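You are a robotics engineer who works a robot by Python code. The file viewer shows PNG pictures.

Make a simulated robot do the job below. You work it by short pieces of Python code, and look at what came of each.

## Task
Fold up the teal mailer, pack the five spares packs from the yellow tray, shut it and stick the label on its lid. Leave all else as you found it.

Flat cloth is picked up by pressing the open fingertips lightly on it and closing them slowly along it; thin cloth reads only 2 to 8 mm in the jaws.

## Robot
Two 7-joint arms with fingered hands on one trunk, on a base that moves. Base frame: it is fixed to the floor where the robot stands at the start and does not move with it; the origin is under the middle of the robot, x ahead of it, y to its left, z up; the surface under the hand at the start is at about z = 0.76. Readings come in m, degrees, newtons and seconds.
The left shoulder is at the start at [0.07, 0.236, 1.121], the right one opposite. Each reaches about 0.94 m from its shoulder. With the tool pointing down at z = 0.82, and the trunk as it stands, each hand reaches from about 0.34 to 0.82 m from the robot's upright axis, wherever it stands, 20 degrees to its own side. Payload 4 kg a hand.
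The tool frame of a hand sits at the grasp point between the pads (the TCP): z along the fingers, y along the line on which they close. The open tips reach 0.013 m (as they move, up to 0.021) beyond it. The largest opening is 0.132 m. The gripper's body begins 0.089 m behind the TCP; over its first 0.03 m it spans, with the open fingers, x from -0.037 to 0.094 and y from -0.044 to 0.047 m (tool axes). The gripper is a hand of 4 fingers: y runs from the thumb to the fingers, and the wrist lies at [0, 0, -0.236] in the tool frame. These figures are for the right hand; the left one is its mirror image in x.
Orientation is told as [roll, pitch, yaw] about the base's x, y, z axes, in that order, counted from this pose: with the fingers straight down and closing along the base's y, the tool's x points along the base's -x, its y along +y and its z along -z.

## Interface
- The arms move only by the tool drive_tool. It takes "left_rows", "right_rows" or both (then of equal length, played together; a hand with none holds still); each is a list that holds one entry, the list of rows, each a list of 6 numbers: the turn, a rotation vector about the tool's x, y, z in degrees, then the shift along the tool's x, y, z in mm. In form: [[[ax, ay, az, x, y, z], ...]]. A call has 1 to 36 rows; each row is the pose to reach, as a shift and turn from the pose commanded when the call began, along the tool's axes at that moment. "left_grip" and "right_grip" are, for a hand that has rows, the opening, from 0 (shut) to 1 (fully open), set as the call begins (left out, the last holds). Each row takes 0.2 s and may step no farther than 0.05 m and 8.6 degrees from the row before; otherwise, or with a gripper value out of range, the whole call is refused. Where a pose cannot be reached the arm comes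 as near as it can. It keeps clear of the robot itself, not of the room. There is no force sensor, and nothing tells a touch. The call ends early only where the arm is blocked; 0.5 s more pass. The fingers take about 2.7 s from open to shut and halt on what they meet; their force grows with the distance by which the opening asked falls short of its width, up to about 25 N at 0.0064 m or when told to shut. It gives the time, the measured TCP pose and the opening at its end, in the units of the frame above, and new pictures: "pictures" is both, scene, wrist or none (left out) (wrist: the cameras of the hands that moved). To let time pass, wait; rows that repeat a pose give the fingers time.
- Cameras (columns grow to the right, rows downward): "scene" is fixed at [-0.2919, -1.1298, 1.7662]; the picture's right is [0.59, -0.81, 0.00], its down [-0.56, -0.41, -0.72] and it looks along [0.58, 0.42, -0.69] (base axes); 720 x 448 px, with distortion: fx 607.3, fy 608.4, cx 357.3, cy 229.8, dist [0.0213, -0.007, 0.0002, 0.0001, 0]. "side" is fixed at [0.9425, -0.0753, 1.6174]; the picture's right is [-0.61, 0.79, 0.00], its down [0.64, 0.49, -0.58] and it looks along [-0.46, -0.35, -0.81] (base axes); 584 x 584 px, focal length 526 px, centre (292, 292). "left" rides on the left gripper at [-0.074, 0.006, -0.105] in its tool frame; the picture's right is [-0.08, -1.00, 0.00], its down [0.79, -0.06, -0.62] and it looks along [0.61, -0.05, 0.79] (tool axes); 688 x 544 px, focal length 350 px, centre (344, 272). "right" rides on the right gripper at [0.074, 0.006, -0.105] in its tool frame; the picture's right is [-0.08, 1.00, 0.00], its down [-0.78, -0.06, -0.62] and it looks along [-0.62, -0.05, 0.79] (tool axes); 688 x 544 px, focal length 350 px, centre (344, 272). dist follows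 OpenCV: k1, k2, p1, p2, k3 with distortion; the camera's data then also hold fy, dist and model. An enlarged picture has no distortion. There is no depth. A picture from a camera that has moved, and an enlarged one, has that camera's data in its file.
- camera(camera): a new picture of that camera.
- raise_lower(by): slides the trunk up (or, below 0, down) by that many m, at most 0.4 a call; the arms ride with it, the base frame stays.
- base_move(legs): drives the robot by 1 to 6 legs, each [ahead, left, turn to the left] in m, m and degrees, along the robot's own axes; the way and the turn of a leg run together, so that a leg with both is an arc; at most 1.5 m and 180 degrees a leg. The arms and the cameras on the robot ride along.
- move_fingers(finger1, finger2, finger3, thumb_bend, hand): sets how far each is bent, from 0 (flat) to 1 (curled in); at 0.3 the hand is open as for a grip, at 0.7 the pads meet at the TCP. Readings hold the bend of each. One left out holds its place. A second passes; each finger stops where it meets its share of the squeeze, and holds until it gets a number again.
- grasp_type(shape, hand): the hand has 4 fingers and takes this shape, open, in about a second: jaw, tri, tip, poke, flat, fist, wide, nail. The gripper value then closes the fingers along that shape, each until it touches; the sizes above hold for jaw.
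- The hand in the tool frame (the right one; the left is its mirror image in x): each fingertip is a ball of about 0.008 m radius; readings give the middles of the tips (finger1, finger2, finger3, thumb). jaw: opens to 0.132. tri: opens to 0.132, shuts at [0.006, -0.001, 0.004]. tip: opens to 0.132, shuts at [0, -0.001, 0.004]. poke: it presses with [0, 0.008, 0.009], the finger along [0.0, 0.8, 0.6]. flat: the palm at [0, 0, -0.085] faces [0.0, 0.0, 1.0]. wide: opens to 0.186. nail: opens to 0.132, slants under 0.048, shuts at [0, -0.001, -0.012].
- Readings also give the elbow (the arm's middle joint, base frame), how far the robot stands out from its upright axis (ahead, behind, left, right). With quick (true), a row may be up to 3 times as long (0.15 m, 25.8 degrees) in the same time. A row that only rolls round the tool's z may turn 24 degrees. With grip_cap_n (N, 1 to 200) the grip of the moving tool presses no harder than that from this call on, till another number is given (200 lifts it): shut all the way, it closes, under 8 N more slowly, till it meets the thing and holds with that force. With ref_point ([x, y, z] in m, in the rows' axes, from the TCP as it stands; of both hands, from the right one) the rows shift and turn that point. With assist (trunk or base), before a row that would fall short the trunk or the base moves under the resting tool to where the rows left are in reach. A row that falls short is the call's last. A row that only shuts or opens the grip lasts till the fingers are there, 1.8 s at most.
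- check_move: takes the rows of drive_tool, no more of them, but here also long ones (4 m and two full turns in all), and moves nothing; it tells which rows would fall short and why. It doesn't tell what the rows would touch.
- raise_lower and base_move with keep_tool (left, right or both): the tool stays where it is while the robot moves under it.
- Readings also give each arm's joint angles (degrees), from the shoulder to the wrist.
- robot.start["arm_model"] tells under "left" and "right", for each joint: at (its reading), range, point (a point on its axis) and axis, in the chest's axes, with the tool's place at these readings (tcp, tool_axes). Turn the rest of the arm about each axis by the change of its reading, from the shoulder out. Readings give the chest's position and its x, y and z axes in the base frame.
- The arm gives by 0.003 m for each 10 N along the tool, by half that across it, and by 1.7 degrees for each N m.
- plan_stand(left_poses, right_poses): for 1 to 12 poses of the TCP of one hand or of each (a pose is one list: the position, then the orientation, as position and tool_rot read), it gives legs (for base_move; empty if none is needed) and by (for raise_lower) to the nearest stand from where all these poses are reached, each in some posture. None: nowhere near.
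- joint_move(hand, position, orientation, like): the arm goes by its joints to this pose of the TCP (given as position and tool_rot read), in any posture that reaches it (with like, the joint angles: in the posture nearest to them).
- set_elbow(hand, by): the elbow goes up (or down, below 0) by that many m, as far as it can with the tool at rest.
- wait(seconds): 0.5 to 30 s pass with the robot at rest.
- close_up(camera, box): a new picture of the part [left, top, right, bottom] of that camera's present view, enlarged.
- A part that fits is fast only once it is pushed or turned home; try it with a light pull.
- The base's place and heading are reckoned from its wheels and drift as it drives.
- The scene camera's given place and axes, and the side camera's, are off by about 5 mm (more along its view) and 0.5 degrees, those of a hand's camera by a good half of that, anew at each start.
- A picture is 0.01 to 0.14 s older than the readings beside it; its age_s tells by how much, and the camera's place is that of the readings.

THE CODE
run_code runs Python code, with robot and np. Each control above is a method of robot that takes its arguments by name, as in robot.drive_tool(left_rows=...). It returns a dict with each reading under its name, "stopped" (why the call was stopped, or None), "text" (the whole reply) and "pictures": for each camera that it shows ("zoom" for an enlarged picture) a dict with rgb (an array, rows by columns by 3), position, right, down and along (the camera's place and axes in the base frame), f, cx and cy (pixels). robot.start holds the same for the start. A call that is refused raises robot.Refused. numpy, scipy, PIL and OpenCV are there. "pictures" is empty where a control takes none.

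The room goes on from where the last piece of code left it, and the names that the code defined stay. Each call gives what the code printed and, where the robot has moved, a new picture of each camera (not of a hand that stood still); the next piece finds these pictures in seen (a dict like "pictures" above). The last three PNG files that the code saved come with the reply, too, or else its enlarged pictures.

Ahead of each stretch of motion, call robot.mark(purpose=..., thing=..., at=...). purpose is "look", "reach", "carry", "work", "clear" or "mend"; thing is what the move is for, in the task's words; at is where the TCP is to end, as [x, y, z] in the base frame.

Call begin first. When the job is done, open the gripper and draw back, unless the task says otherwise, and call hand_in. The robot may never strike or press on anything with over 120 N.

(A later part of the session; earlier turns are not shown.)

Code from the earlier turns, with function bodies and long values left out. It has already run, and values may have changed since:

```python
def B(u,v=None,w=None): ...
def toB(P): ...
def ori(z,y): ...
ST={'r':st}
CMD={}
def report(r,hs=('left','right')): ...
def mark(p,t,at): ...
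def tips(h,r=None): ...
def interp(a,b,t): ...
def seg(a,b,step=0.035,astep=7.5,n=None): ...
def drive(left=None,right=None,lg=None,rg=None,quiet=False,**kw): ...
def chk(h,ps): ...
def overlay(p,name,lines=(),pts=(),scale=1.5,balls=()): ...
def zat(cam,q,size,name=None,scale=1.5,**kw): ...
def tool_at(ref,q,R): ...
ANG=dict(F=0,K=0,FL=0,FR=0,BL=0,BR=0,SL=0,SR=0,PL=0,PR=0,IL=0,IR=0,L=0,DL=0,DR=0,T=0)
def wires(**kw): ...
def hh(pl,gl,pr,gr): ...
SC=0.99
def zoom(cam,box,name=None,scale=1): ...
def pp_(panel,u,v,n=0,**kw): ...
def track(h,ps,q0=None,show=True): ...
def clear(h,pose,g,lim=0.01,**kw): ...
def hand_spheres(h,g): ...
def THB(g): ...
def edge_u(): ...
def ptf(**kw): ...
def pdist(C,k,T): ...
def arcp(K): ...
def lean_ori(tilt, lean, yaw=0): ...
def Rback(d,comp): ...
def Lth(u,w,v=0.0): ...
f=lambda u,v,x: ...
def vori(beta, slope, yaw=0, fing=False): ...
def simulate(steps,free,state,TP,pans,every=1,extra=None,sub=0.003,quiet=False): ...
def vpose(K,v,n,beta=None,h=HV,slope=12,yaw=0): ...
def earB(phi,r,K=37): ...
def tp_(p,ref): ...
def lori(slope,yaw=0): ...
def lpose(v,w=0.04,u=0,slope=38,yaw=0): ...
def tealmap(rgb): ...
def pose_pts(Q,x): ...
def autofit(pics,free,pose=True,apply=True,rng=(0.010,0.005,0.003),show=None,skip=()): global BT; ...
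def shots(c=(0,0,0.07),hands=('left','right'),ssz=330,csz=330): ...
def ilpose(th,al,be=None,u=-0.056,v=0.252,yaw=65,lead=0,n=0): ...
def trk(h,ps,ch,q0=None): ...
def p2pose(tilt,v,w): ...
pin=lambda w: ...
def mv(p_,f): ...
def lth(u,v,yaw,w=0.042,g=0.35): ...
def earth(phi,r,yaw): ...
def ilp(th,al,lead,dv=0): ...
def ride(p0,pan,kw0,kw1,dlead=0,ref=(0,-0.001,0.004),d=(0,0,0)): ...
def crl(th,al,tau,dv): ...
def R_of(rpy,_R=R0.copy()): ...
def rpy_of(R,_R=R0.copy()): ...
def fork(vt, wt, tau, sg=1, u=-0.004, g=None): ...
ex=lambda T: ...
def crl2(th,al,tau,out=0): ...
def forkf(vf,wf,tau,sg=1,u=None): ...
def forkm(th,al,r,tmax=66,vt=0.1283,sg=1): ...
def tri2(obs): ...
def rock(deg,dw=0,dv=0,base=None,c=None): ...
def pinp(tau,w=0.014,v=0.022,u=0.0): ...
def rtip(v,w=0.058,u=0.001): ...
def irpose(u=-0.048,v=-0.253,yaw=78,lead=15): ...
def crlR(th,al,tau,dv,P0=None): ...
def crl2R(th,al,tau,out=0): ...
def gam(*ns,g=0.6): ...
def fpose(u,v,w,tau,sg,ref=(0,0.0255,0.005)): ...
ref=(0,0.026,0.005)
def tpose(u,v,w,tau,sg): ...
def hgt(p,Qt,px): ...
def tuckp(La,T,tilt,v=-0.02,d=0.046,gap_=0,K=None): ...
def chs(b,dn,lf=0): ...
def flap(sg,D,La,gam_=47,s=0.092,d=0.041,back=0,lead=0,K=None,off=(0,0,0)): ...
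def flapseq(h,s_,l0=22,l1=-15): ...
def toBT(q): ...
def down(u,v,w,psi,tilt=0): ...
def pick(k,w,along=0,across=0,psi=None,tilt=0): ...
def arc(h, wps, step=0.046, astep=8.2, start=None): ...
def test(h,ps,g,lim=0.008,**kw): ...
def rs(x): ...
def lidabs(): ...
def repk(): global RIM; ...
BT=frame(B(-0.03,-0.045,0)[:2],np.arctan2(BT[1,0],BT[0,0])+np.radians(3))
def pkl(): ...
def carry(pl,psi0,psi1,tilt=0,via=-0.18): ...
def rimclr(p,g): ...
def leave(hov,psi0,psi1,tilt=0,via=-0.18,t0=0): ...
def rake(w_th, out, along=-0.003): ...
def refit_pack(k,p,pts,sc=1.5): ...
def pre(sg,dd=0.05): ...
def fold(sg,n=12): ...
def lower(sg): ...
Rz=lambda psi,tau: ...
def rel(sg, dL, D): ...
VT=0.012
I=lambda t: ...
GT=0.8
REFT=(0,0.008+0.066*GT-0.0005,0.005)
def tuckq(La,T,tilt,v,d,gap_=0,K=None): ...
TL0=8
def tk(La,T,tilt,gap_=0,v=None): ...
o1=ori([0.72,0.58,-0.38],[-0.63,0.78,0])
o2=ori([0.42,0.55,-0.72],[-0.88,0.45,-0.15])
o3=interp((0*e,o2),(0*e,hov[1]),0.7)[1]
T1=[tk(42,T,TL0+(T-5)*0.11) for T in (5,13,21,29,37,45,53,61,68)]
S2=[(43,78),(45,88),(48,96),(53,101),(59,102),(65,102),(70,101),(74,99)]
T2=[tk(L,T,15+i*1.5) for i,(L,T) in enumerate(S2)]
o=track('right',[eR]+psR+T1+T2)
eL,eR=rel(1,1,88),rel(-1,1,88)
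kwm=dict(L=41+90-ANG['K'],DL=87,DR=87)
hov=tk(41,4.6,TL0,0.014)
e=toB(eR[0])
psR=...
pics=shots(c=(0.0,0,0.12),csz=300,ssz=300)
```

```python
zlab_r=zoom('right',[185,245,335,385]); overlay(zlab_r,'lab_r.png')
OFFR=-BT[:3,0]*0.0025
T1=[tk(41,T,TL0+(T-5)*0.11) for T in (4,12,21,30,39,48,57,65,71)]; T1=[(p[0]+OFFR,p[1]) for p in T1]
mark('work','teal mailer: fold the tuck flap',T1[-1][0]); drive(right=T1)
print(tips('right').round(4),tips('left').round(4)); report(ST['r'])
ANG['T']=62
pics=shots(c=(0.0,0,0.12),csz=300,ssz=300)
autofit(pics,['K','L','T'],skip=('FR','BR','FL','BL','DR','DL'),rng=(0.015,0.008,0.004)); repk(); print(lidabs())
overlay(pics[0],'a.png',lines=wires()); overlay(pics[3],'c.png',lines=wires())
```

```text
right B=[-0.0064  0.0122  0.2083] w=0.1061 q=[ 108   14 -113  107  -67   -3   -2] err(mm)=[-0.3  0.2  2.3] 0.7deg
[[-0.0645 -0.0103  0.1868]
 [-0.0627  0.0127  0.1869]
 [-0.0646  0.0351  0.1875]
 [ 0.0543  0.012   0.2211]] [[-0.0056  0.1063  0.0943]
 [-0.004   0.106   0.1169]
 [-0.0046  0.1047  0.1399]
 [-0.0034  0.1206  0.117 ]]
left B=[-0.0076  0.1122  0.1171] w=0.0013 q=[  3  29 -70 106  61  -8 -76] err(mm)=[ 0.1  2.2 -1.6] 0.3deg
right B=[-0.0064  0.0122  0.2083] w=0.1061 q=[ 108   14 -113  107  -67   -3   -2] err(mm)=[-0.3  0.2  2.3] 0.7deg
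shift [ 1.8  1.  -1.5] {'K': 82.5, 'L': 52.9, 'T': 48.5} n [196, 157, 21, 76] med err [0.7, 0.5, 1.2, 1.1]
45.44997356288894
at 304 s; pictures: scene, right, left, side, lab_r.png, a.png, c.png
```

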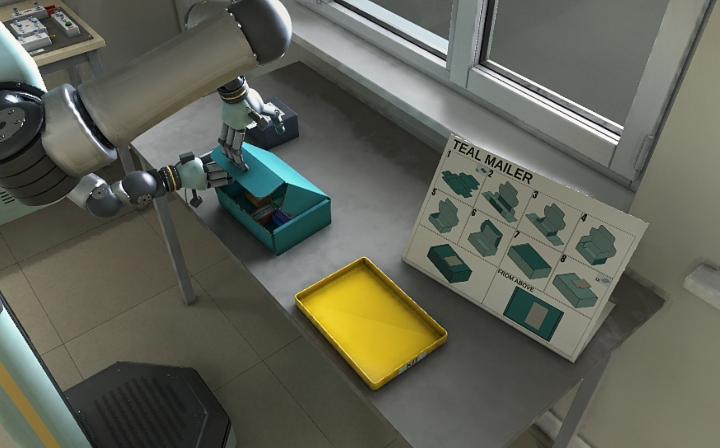

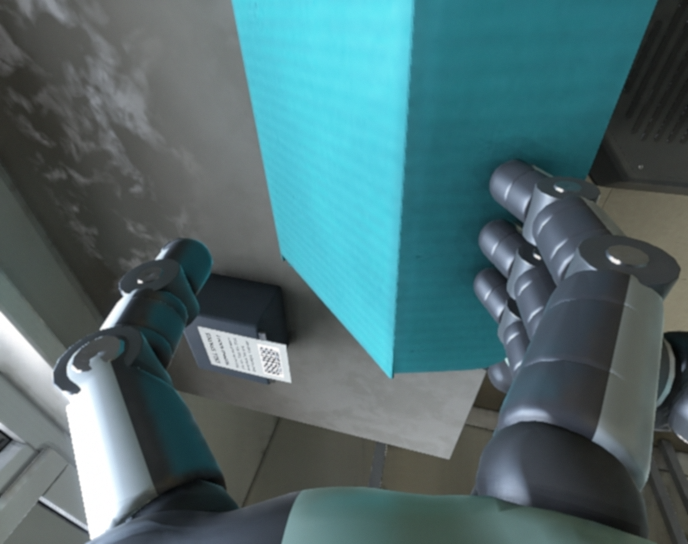

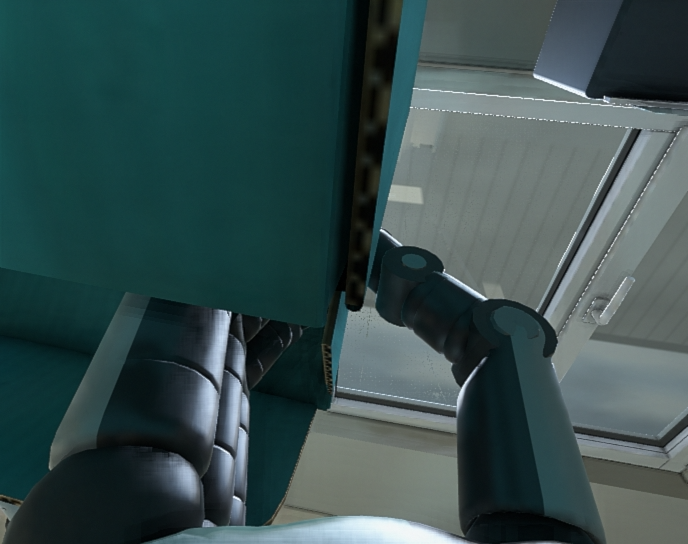

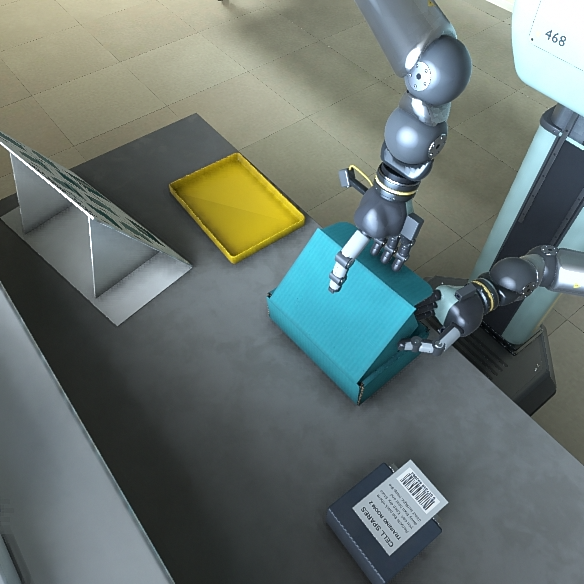

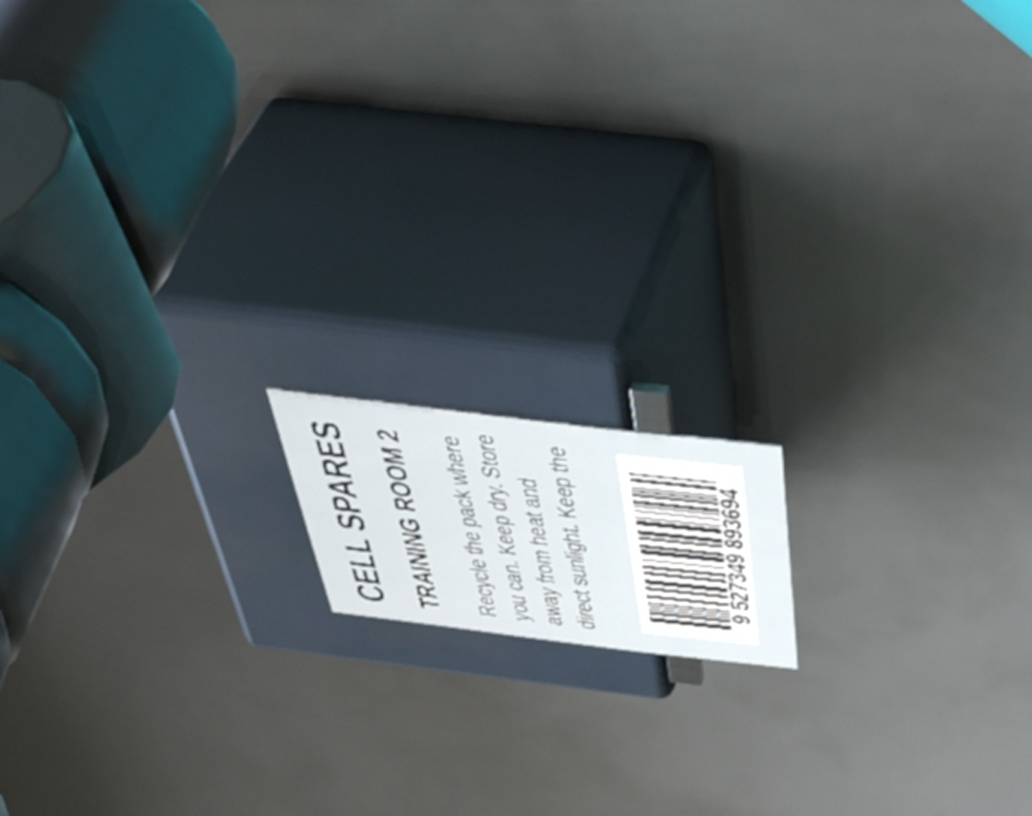

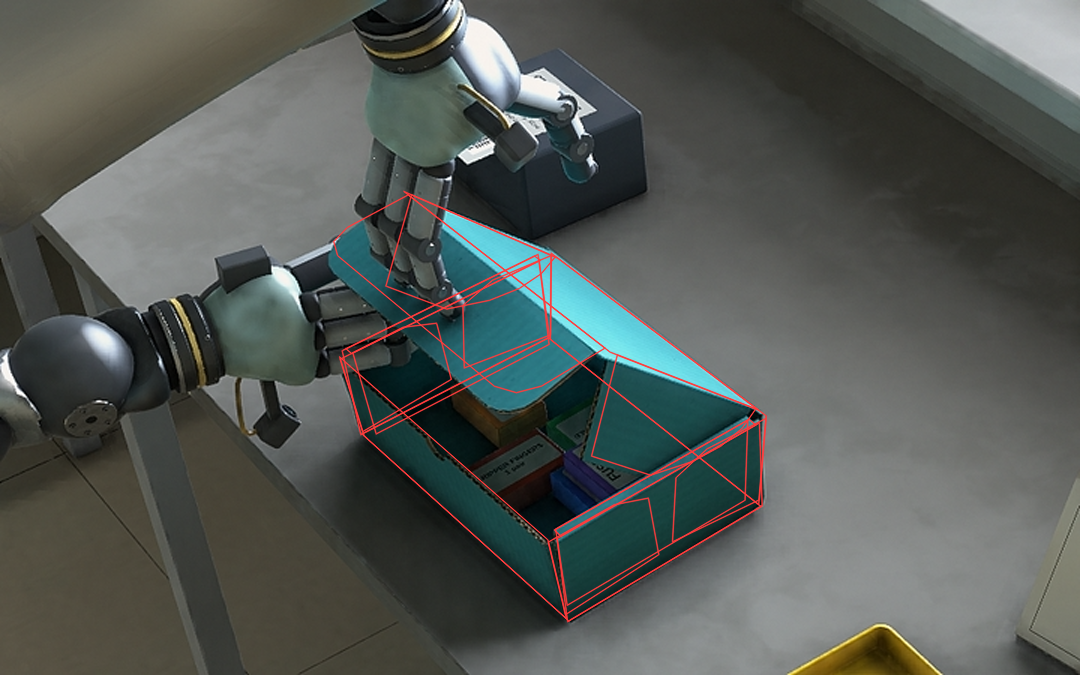

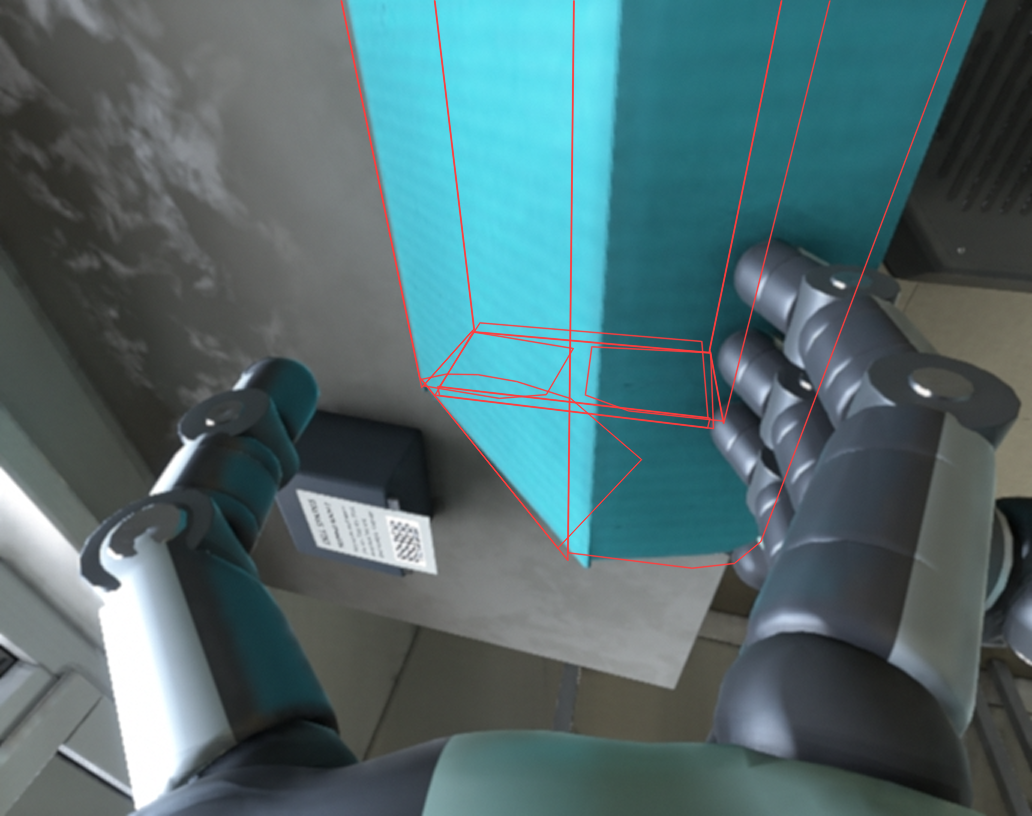

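```python
zs=zat('scene',(-0.01,0,0.12),190,'a.png',scale=2); zd=zat('side',(0,0,0.12),210,'b.png',scale=2); gam('a.png','b.png',g=0.75)
```

```text
at 304 s; pictures: a.png, b.png
```

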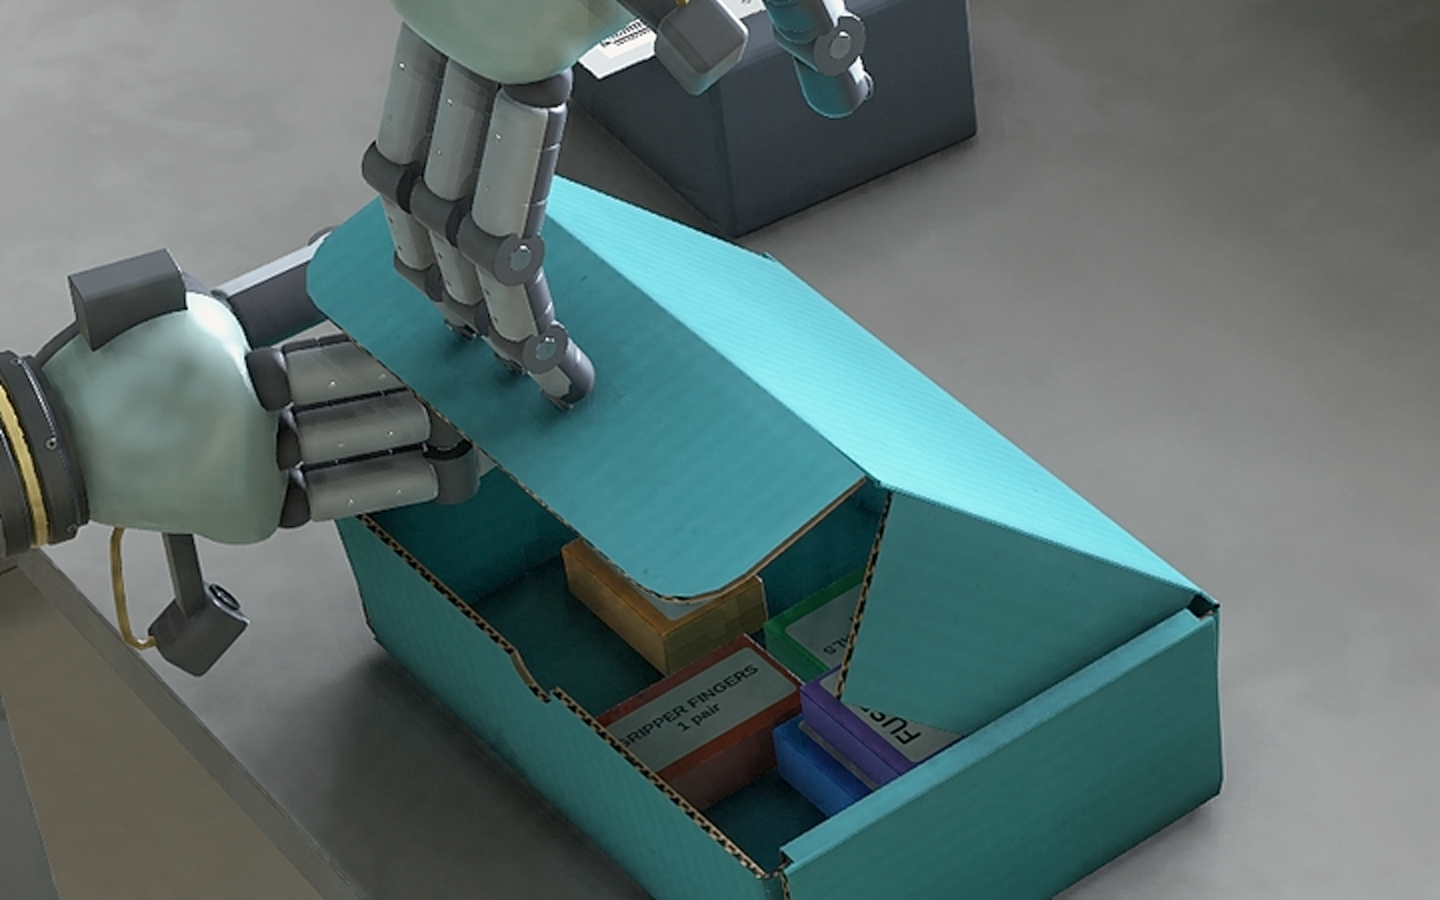

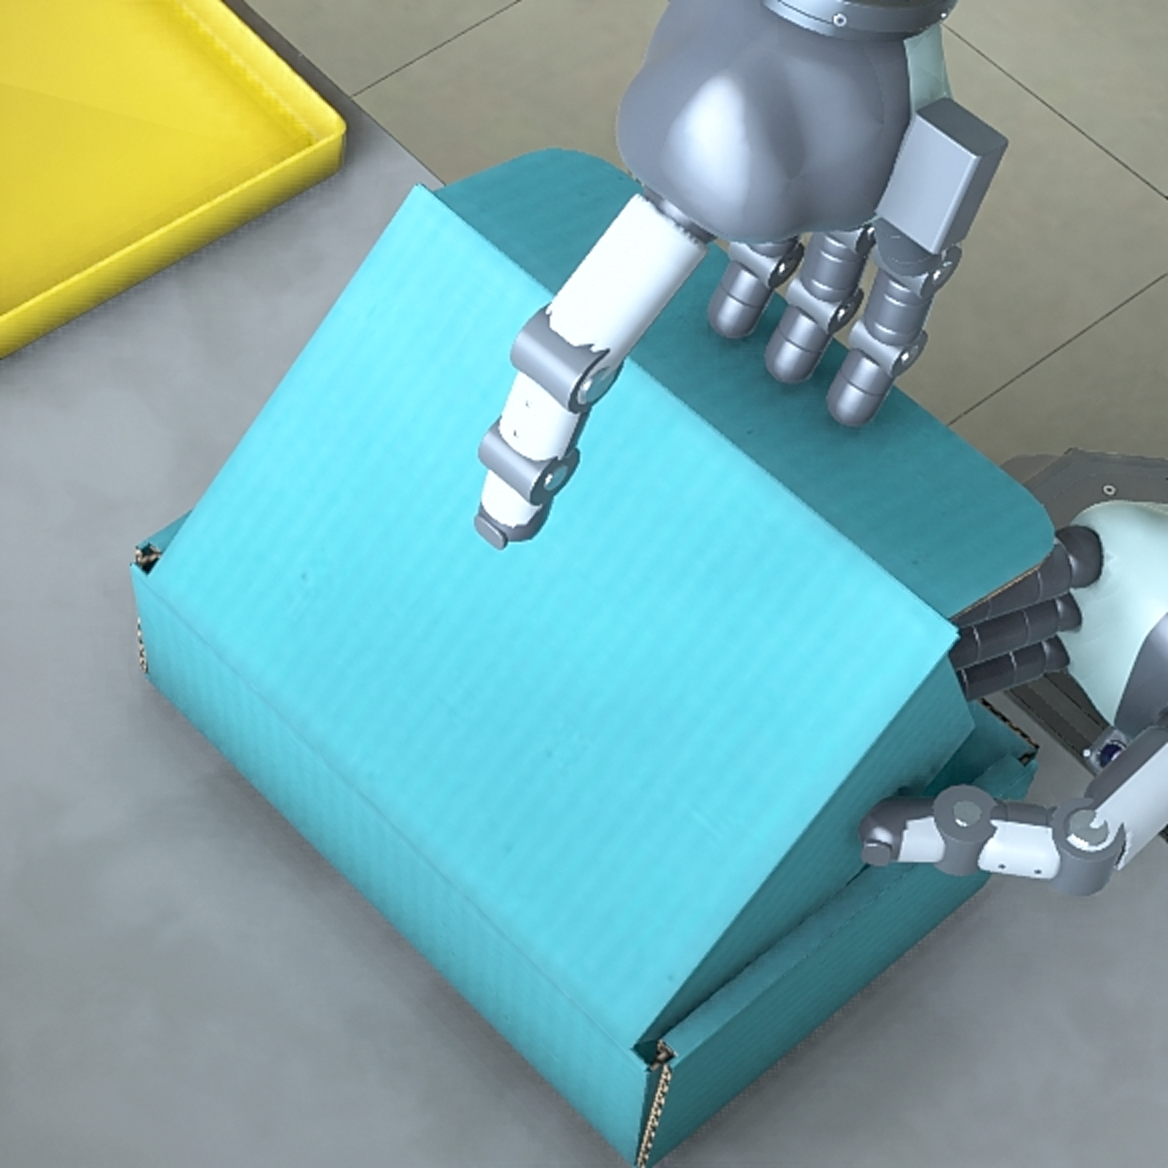

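```python
t=lambda a,b:tri2([(zs,np.array(a)/2),(zd,np.array(b)/2)])
for n,a,b in (('lidFR',(880,487),(417,184)),('tuckhingeR',(864,477),(434,192)),('backR',(1217,604),(131,565)),('backL',(770,254),(654,1066)),('tuck356R',(735,580),(527,153)),('tuck376R',(650,590),(610,160)),('tuck376L',(325,318),(1020,485))): print(n,t(a,b))
print(tri2([(zd,np.array((959,630))/2),(pics[3],np.array((590,568))/1.5)]))
print(pp_('L',0.309,-0.111),pp_('L',0.154,-0.111),pp_('T',0.376,-0.086),tips('right').round(4))
```

```text
lidFR (array([-0.0292, -0.1134,  0.1874]), [array([ 0.6, -0.1]), array([ 0.7, -0. ])])
tuckhingeR (array([-0.0304, -0.1073,  0.1879]), [array([ 0.2, -0.1]), array([0.4, 0. ])])
backR (array([ 0.0847, -0.1186,  0.0822]), [array([ 0.8, -0.2]), array([0.9, 0. ])])
backL (array([0.0845, 0.1166, 0.0855]), [array([-2.7, -0.4]), array([-2.9,  0.3])])
tuck356R (array([-0.0742, -0.1077,  0.1751]), [array([3.6, 0.2]), array([ 3.3, -0.4])])
tuck376R (array([-0.0933, -0.0911,  0.172 ]), [array([ 1.1, -0. ]), array([ 1.1, -0.1])])
tuck376L (array([-0.0938,  0.0782,  0.171 ]), [array([-0.8, -0.3]), array([-0.6,  0.2])])
(array([-0.0299,  0.1068,  0.189 ]), [array([-0. ,  0.1]), array([0.1, 0.1])])
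[-0.0206 -0.1099  0.1853] [ 0.0887 -0.1099  0.0776] [-0.0868 -0.0851  0.1807] [[-0.0659 -0.0131  0.1868]
 [-0.0648  0.01    0.1869]
 [-0.0673  0.0323  0.1875]
 [ 0.0522  0.0124  0.2211]]
at 304 s; pictures: none, as the robot has not moved
```

```python
P,R=CMD['right']; tg=(P+BT[:3,:3]@np.array([0.014,0,-0.003]),R)
mark('work','teal mailer: fold the tuck flap',tg[0]); drive(right=seg(CMD['right'],tg,n=2))
print(tips('right').round(4),tips('left').round(4)); report(ST['r'])
zs=zat('scene',(-0.01,0,0.12),190,'a.png',scale=2); zd=zat('side',(0,0,0.12),210,'b.png',scale=2); gam('a.png','b.png',g=0.75)
```

```text
right B=[0.0051 0.0115 0.2047] w=0.1068 q=[ 108   13 -113  104  -66   -2   -4] err(mm)=[-0.7  0.7  1.7] 0.8deg
[[-0.0531 -0.0126  0.1838]
 [-0.0546  0.0095  0.1841]
 [-0.0558  0.0332  0.185 ]
 [ 0.0658  0.0129  0.2174]] [[-0.0094  0.1044  0.0936]
 [-0.0078  0.1043  0.1161]
 [-0.0083  0.1031  0.1391]
 [-0.0076  0.1188  0.1162]]
left B=[-0.0115  0.1103  0.1163] w=0.0010 q=[  3  29 -70 106  61  -9 -76] err(mm)=[ 0.8  1.6 -2.4] 0.1deg
right B=[0.0051 0.0115 0.2047] w=0.1068 q=[ 108   13 -113  104  -66   -2   -4] err(mm)=[-0.7  0.7  1.7] 0.8deg
at 305 s; pictures: scene, right, left, side, a.png, b.png
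```

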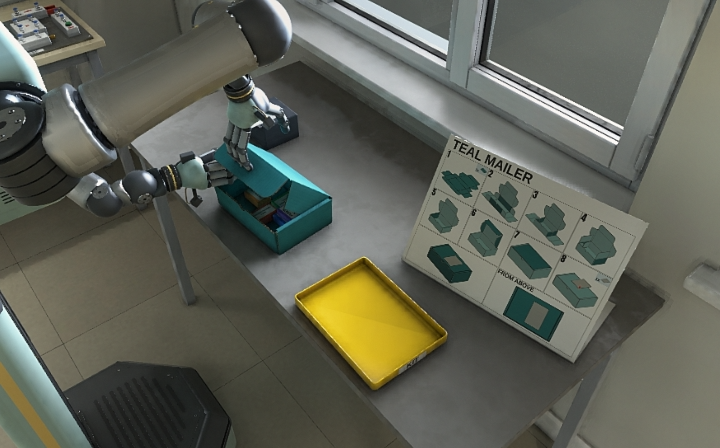

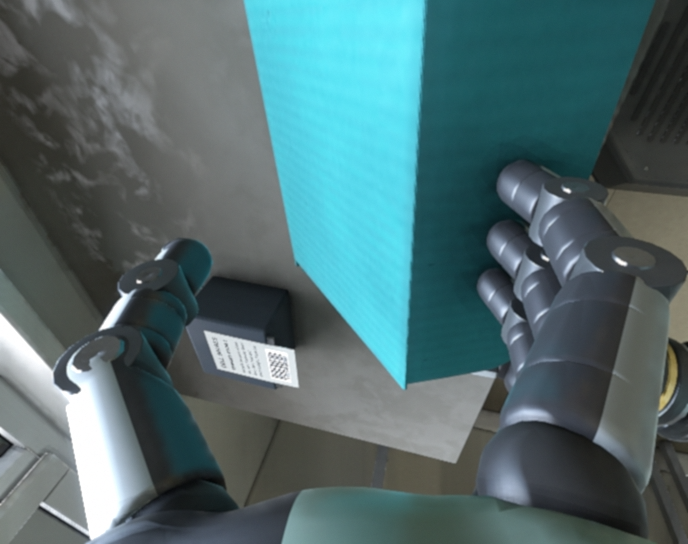

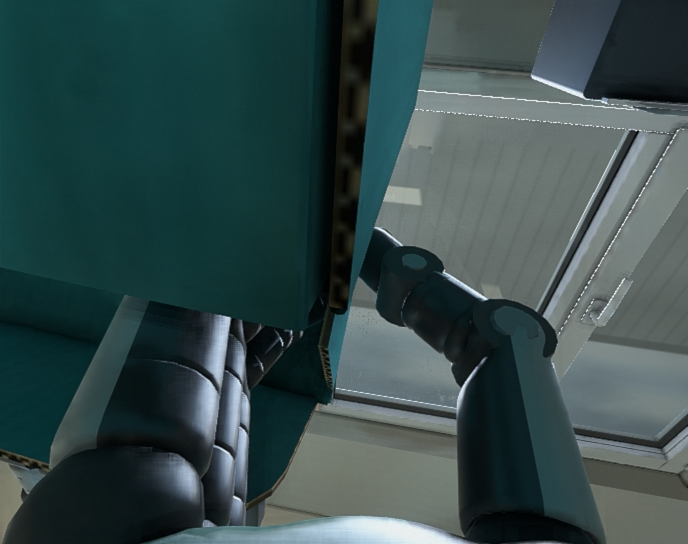

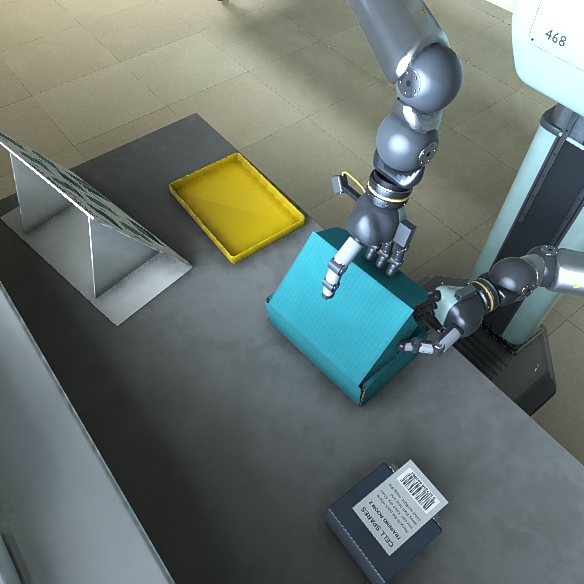

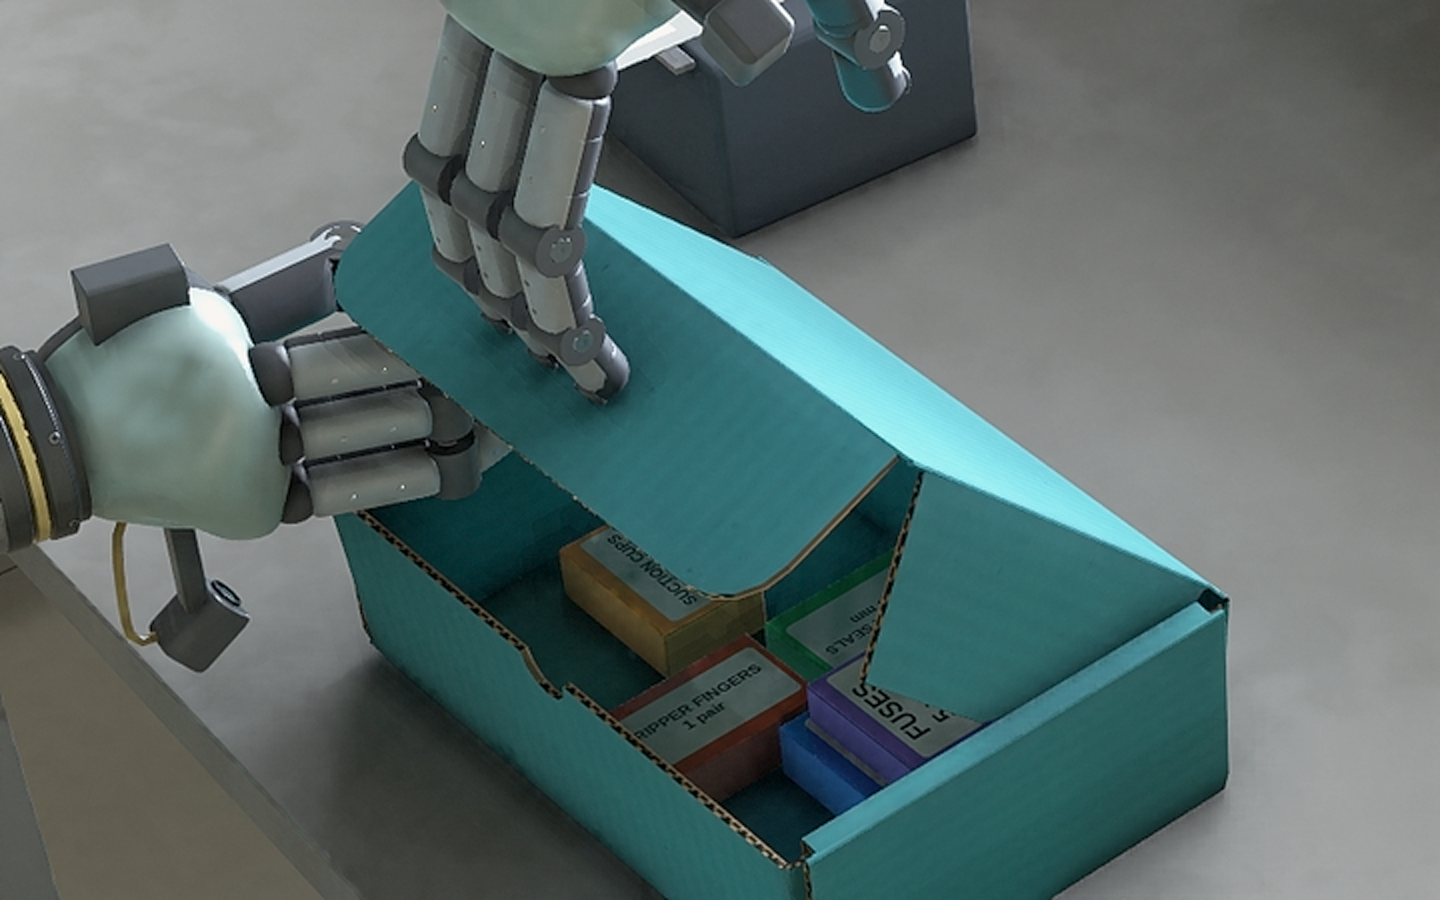

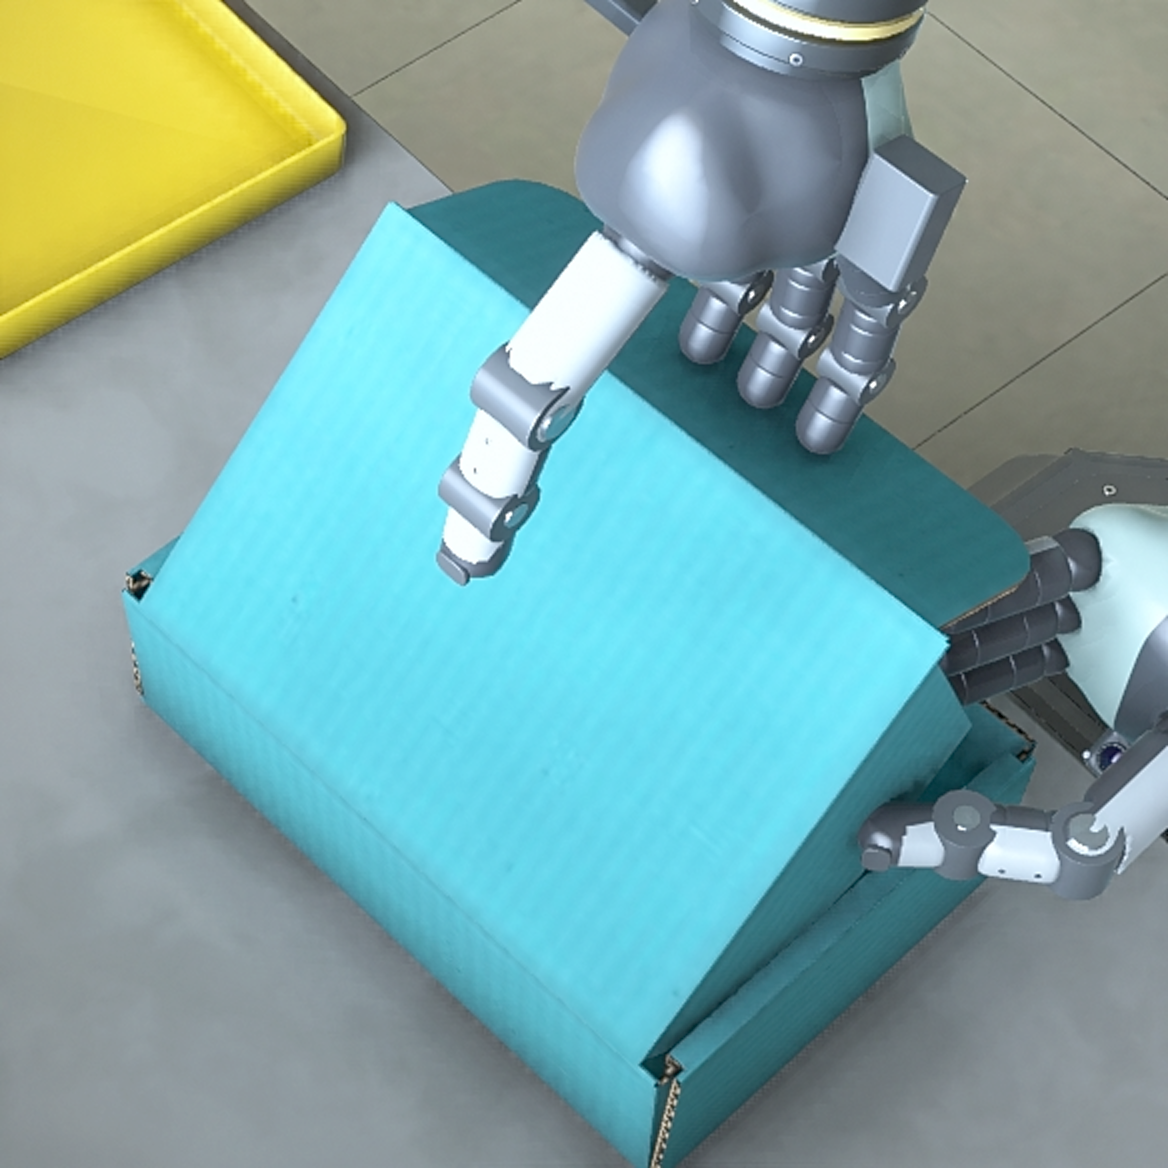

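```python
ANG.update(K=85,L=45+5,T=70,DL=87,DR=87)
e=toB(CMD['left'][0]); eL=CMD['left']; hovL=fpose(-0.022,0.127,0.102,50,1,ref); I=lambda t:interp(eL,hovL,t)[1]
psL=arc('left',[(B(e+[-0.032,0.003,0.003]),eL[1]),(B(e+[-0.065,0.016,0.005]),I(0.08)),(B(-0.085,0.172,0.125),I(0.45)),(B(-0.05,0.175,0.112),I(0.8)),hovL],astep=8.5)
test('left',psL,0.28,0.012); chk('left',psL); print([hh(p,0.28,CMD['right'],GT) for p in psL[::3]])
```

```text
0 [-0.046  0.112  0.122] F:f1.1.50 9, T:f3.1.50 1
1 [-0.077  0.124  0.124] T:f3.2.75 3
2 [-0.08   0.14   0.124] T:f3.2.75 9
12 [-0.022  0.148  0.085] DL:f2.3.00 4
13 rows, max step [0.034 8.3  ]
left max err 0.0 min margin 9 end q [ 41.  50. -58.  94. -55.  13.  32.] elbow [-0.26  0.53  0.34]
every row is in reach
left fingertips at the last pose, as now bent (base frame): [[0.46, -0.163, 0.844], [0.482, -0.169, 0.844], [0.505, -0.173, 0.844], [0.484, -0.158, 0.833]]
['f3.2.00-f3.3.00 43', 'f3.2.75-f3.3.00 89', 'f3.2.50-f3.3.00 107', 'f2.2.00-f3.3.00 113', 'f1.2.00-f3.3.00 101']
at 305 s; pictures: scene, side
```

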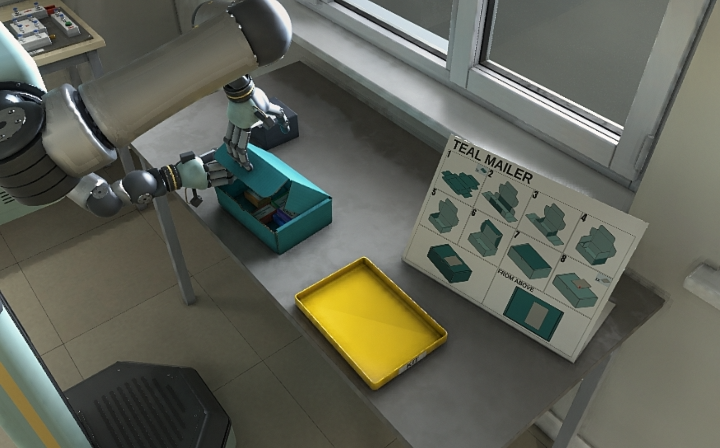

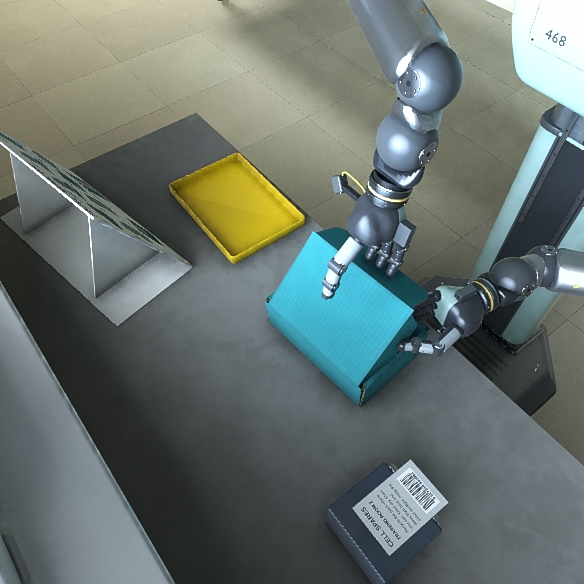

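```python
mark('clear','teal mailer: left dust flap',eL[0]); drive(left=[eL],lg=0.2)
print(tips('right').round(4))
hovL=fpose(-0.022,0.131,0.104,50,1,ref)
psL=arc('left',[(B(e+[-0.032,0.003,0.0]),eL[1]),(B(e+[-0.065,0.018,0.001]),I(0.08)),(B(-0.085,0.176,0.124),I(0.45)),(B(-0.05,0.18,0.112),I(0.8)),hovL],astep=8.5)
mark('reach','teal mailer: top of the left wall, to hold the box',hovL[0]); drive(left=psL,lg=0.28)
print(tips('right').round(4),tips('left').round(4)); report(ST['r'])
pics=shots(c=(0.0,0,0.11),csz=230,ssz=230)
autofit(pics,['F','K','L','T'],skip=('FR','BR','FL','BL','DR','DL'),rng=(0.015,0.008,0.004)); repk(); print(lidabs())
overlay(pics[0],'a.png',lines=wires(),scale=2); overlay(pics[1],'b.png',lines=wires()); overlay(pics[2],'c.png',lines=wires())
```

```text
left B=[-0.0127  0.1106  0.1189] w=0.0274 q=[  3  29 -70 106  61  -9 -76] err(mm)=[-0.3  1.9  0.2] 0.1deg
[[-0.0513 -0.0133  0.1834]
 [-0.0511  0.0109  0.1847]
 [-0.0504  0.034   0.1839]
 [ 0.0662  0.0129  0.2173]]
left B=[-0.0244  0.1516  0.0878] w=0.0376 q=[ 42  52 -60  96 -53  14  34] err(mm)=[-2.4  0.1  0.5] 0.4deg
[[-0.0501 -0.0139  0.1829]
 [-0.051   0.0092  0.1836]
 [-0.0511  0.0328  0.1838]
 [ 0.0673  0.0126  0.2167]] [[-0.0469  0.1306  0.1055]
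 [-0.0241  0.131   0.1051]
 [-0.0014  0.131   0.1053]
 [-0.0251  0.1675  0.0653]]
left B=[-0.0244  0.1516  0.0878] w=0.0376 q=[ 42  52 -60  96 -53  14  34] err(mm)=[-2.4  0.1  0.5] 0.4deg
right B=[0.0067 0.0111 0.2037] w=0.1050 q=[ 108   13 -113  105  -66   -3   -4] err(mm)=[0.9 0.4 0.7] 0.5deg
shift [ 7.3 -0.4  2.2] {'F': 87.5, 'K': 85.0, 'L': 55.5, 'T': 43.1} n [199, 151, 99, 75] med err [1.4, 1.0, 0.9, 0.5]
50.4703793316869
at 310 s; pictures: scene, left, side, a.png, b.png, c.png
```

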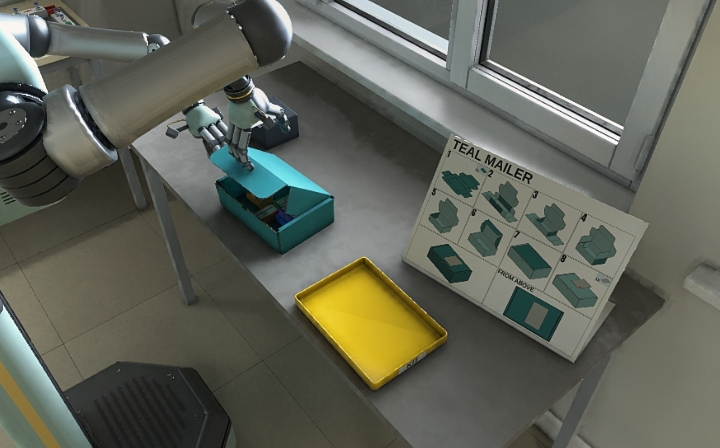

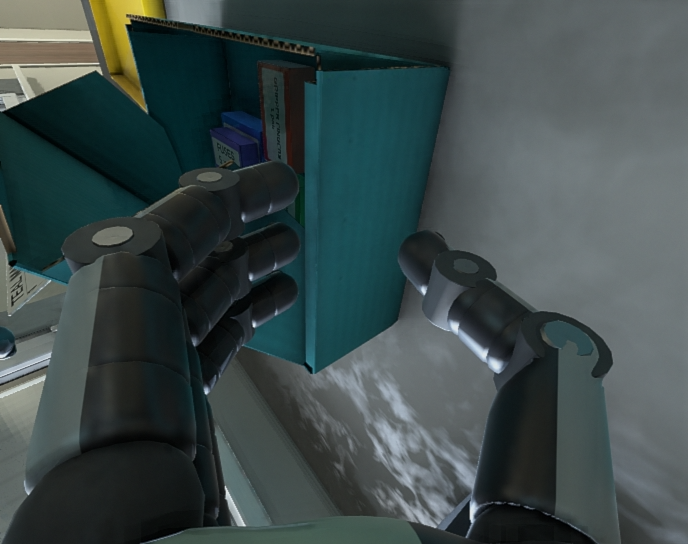

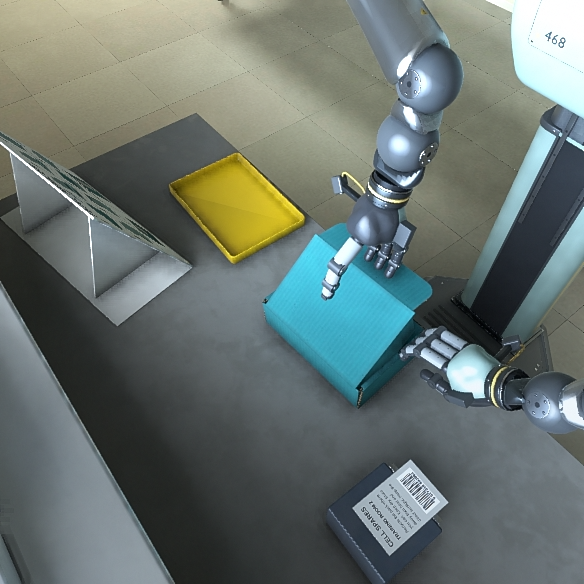

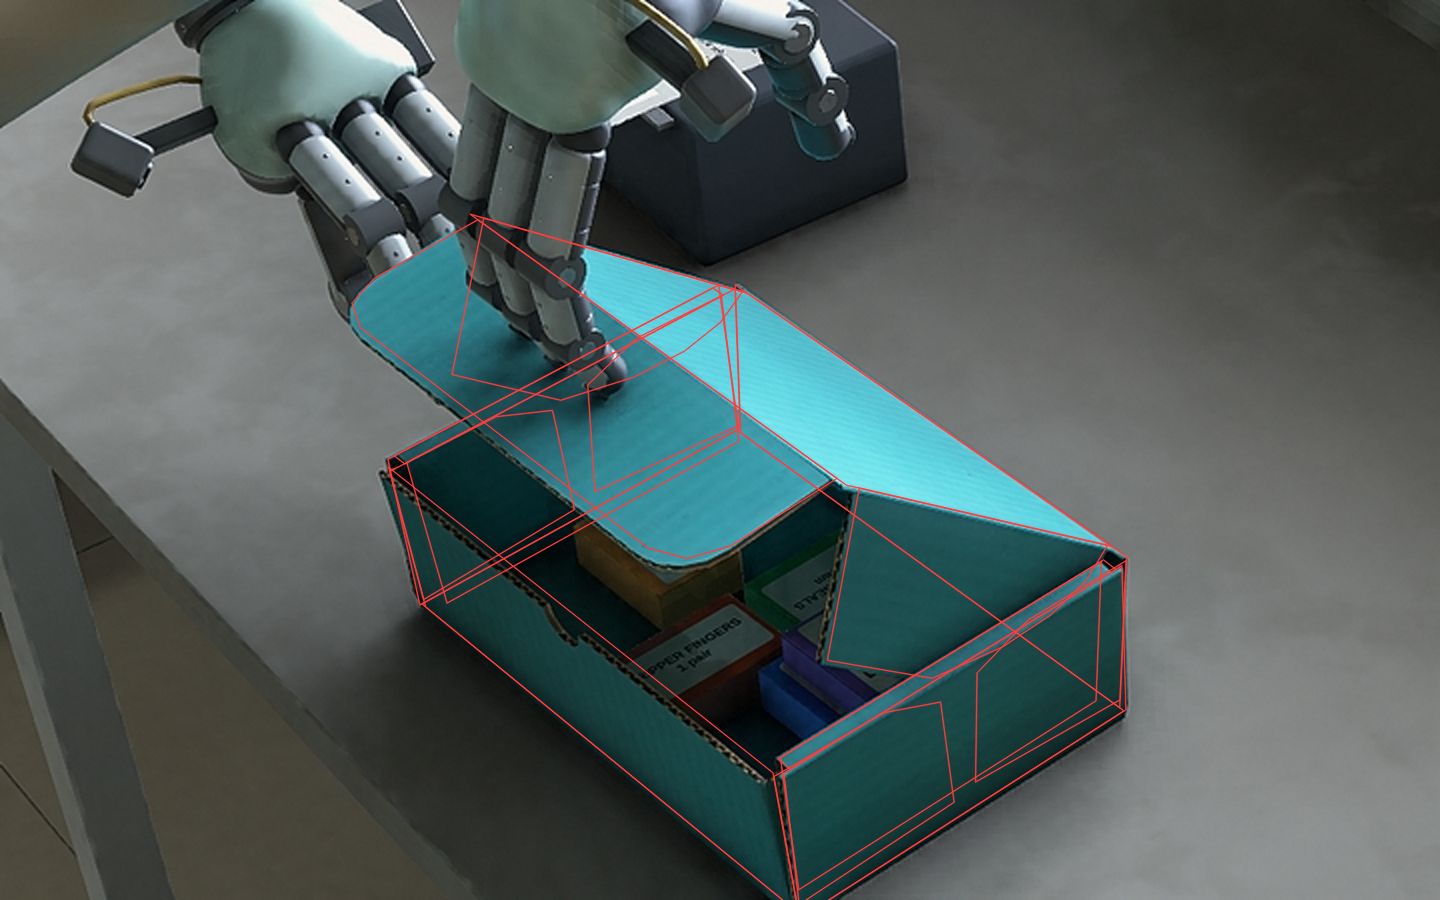

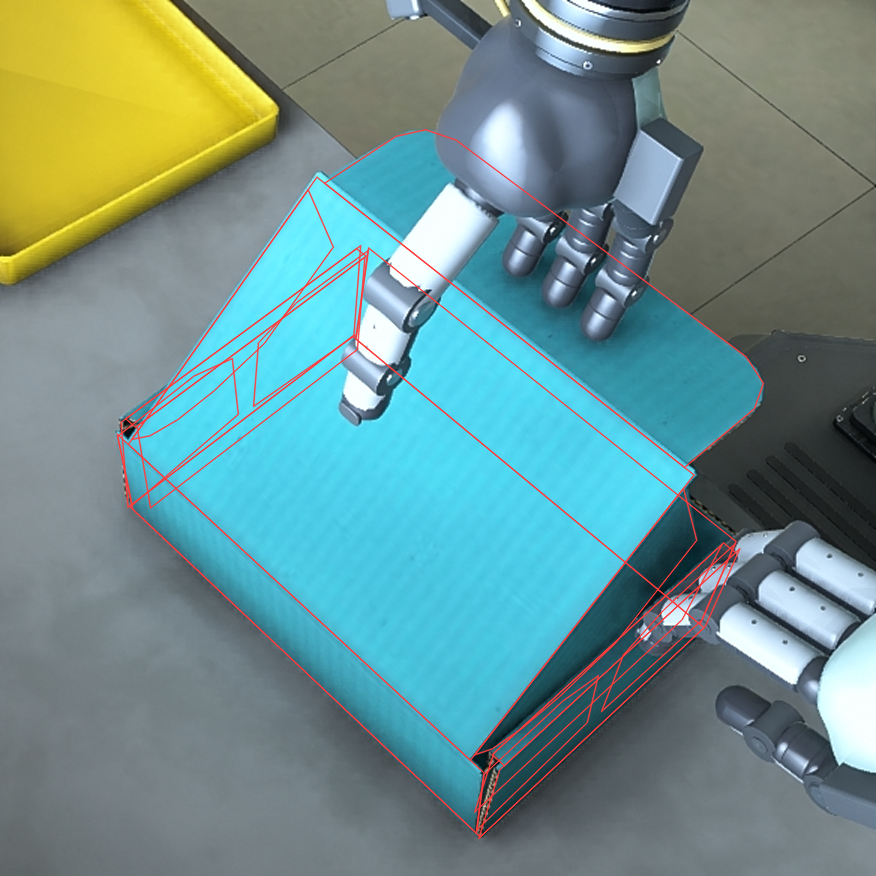

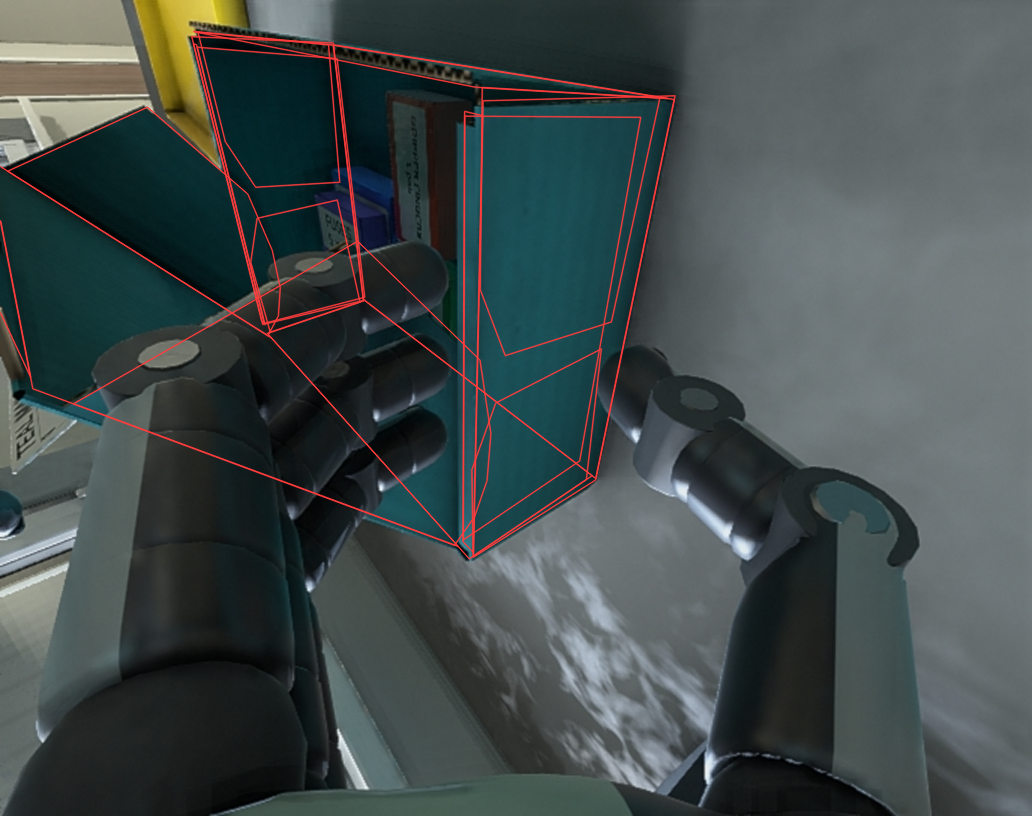

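```python
ANG['T']=46.5; ANG['F']=85
La=lidabs(); X=ptf()['T']; print([(X[0].T@(t_-X[1])-[0.309*SC,0,0]).round(4) for t_ in tips('right')[:3]])
GT=1.0; REFT=(0,0.0735,0.005)
sR=tuckq(La,46.5,7,0.012,0.053,0.0005)
prL=[fpose(-0.030,0.1235,0.094,50,1,ref),fpose(-0.030,0.1225,0.087,50,1,ref),fpose(-0.030,0.1225,0.080,50,1,ref)]
psR=seg(CMD['right'],sR,n=3)
test('left',prL,0.28,0.004); test('right',psR,GT,0.006); chk('right',psR)
s_,nm=hand_spheres('right',1.0); print([(n,(c[:3]*1000).round().astype(int).tolist()) for c,n in zip(s_,nm) if n[:2]=='f2' and n.endswith('00')])
```

```text
[array([ 0.0241, -0.0113, -0.0102]), array([ 0.024 ,  0.0118, -0.0109]), array([ 0.0231,  0.0354, -0.011 ])]
0 [-0.03   0.144  0.077] DL:f2.3.00 1
1 [-0.03   0.143  0.07 ] FL:f1.3.00 2, SL:f1.3.00 -1, PL:f1.3.00 -1, IL:f1.3.00 2, DL:f2.3.00 0
2 [-0.03   0.143  0.063] FL:f1.3.00 -4, SL:f1.3.00 -8, PL:f1.3.00 -8, IL:f1.3.00 -2, DL:f3.3.00 0
3 rows, max step [0.015 2.211]
left max err 0.0 min margin 34 end q [ 41.  51. -63.  95. -49.  12.  34.] elbow [-0.25  0.55  0.34]
0 [-0.005  0.011  0.2  ] T:f3.3.00 -1
1 [-0.01   0.012  0.196] T:f3.3.00 -0
2 [-0.014  0.012  0.193] T:f1.3.00 0
3 rows, max step [0.006 2.763]
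right max err 0.0 min margin 17 end q [ 106.   13. -113.   99.  -67.    6.   -9.] elbow [-0.15 -0.24  0.6 ]
every row is in reach
right fingertips at the last pose, as now bent (base frame): [[0.407, -0.31, 0.938], [0.411, -0.288, 0.938], [0.416, -0.265, 0.938], [0.531, -0.308, 0.955]]
[('f2.0.00', [0, 31, -91]), ('f2.1.00', [0, 56, -50]), ('f2.2.00', [0, 68, -21]), ('f2.3.00', [0, 74, 5])]
at 310 s; pictures: scene, side
```

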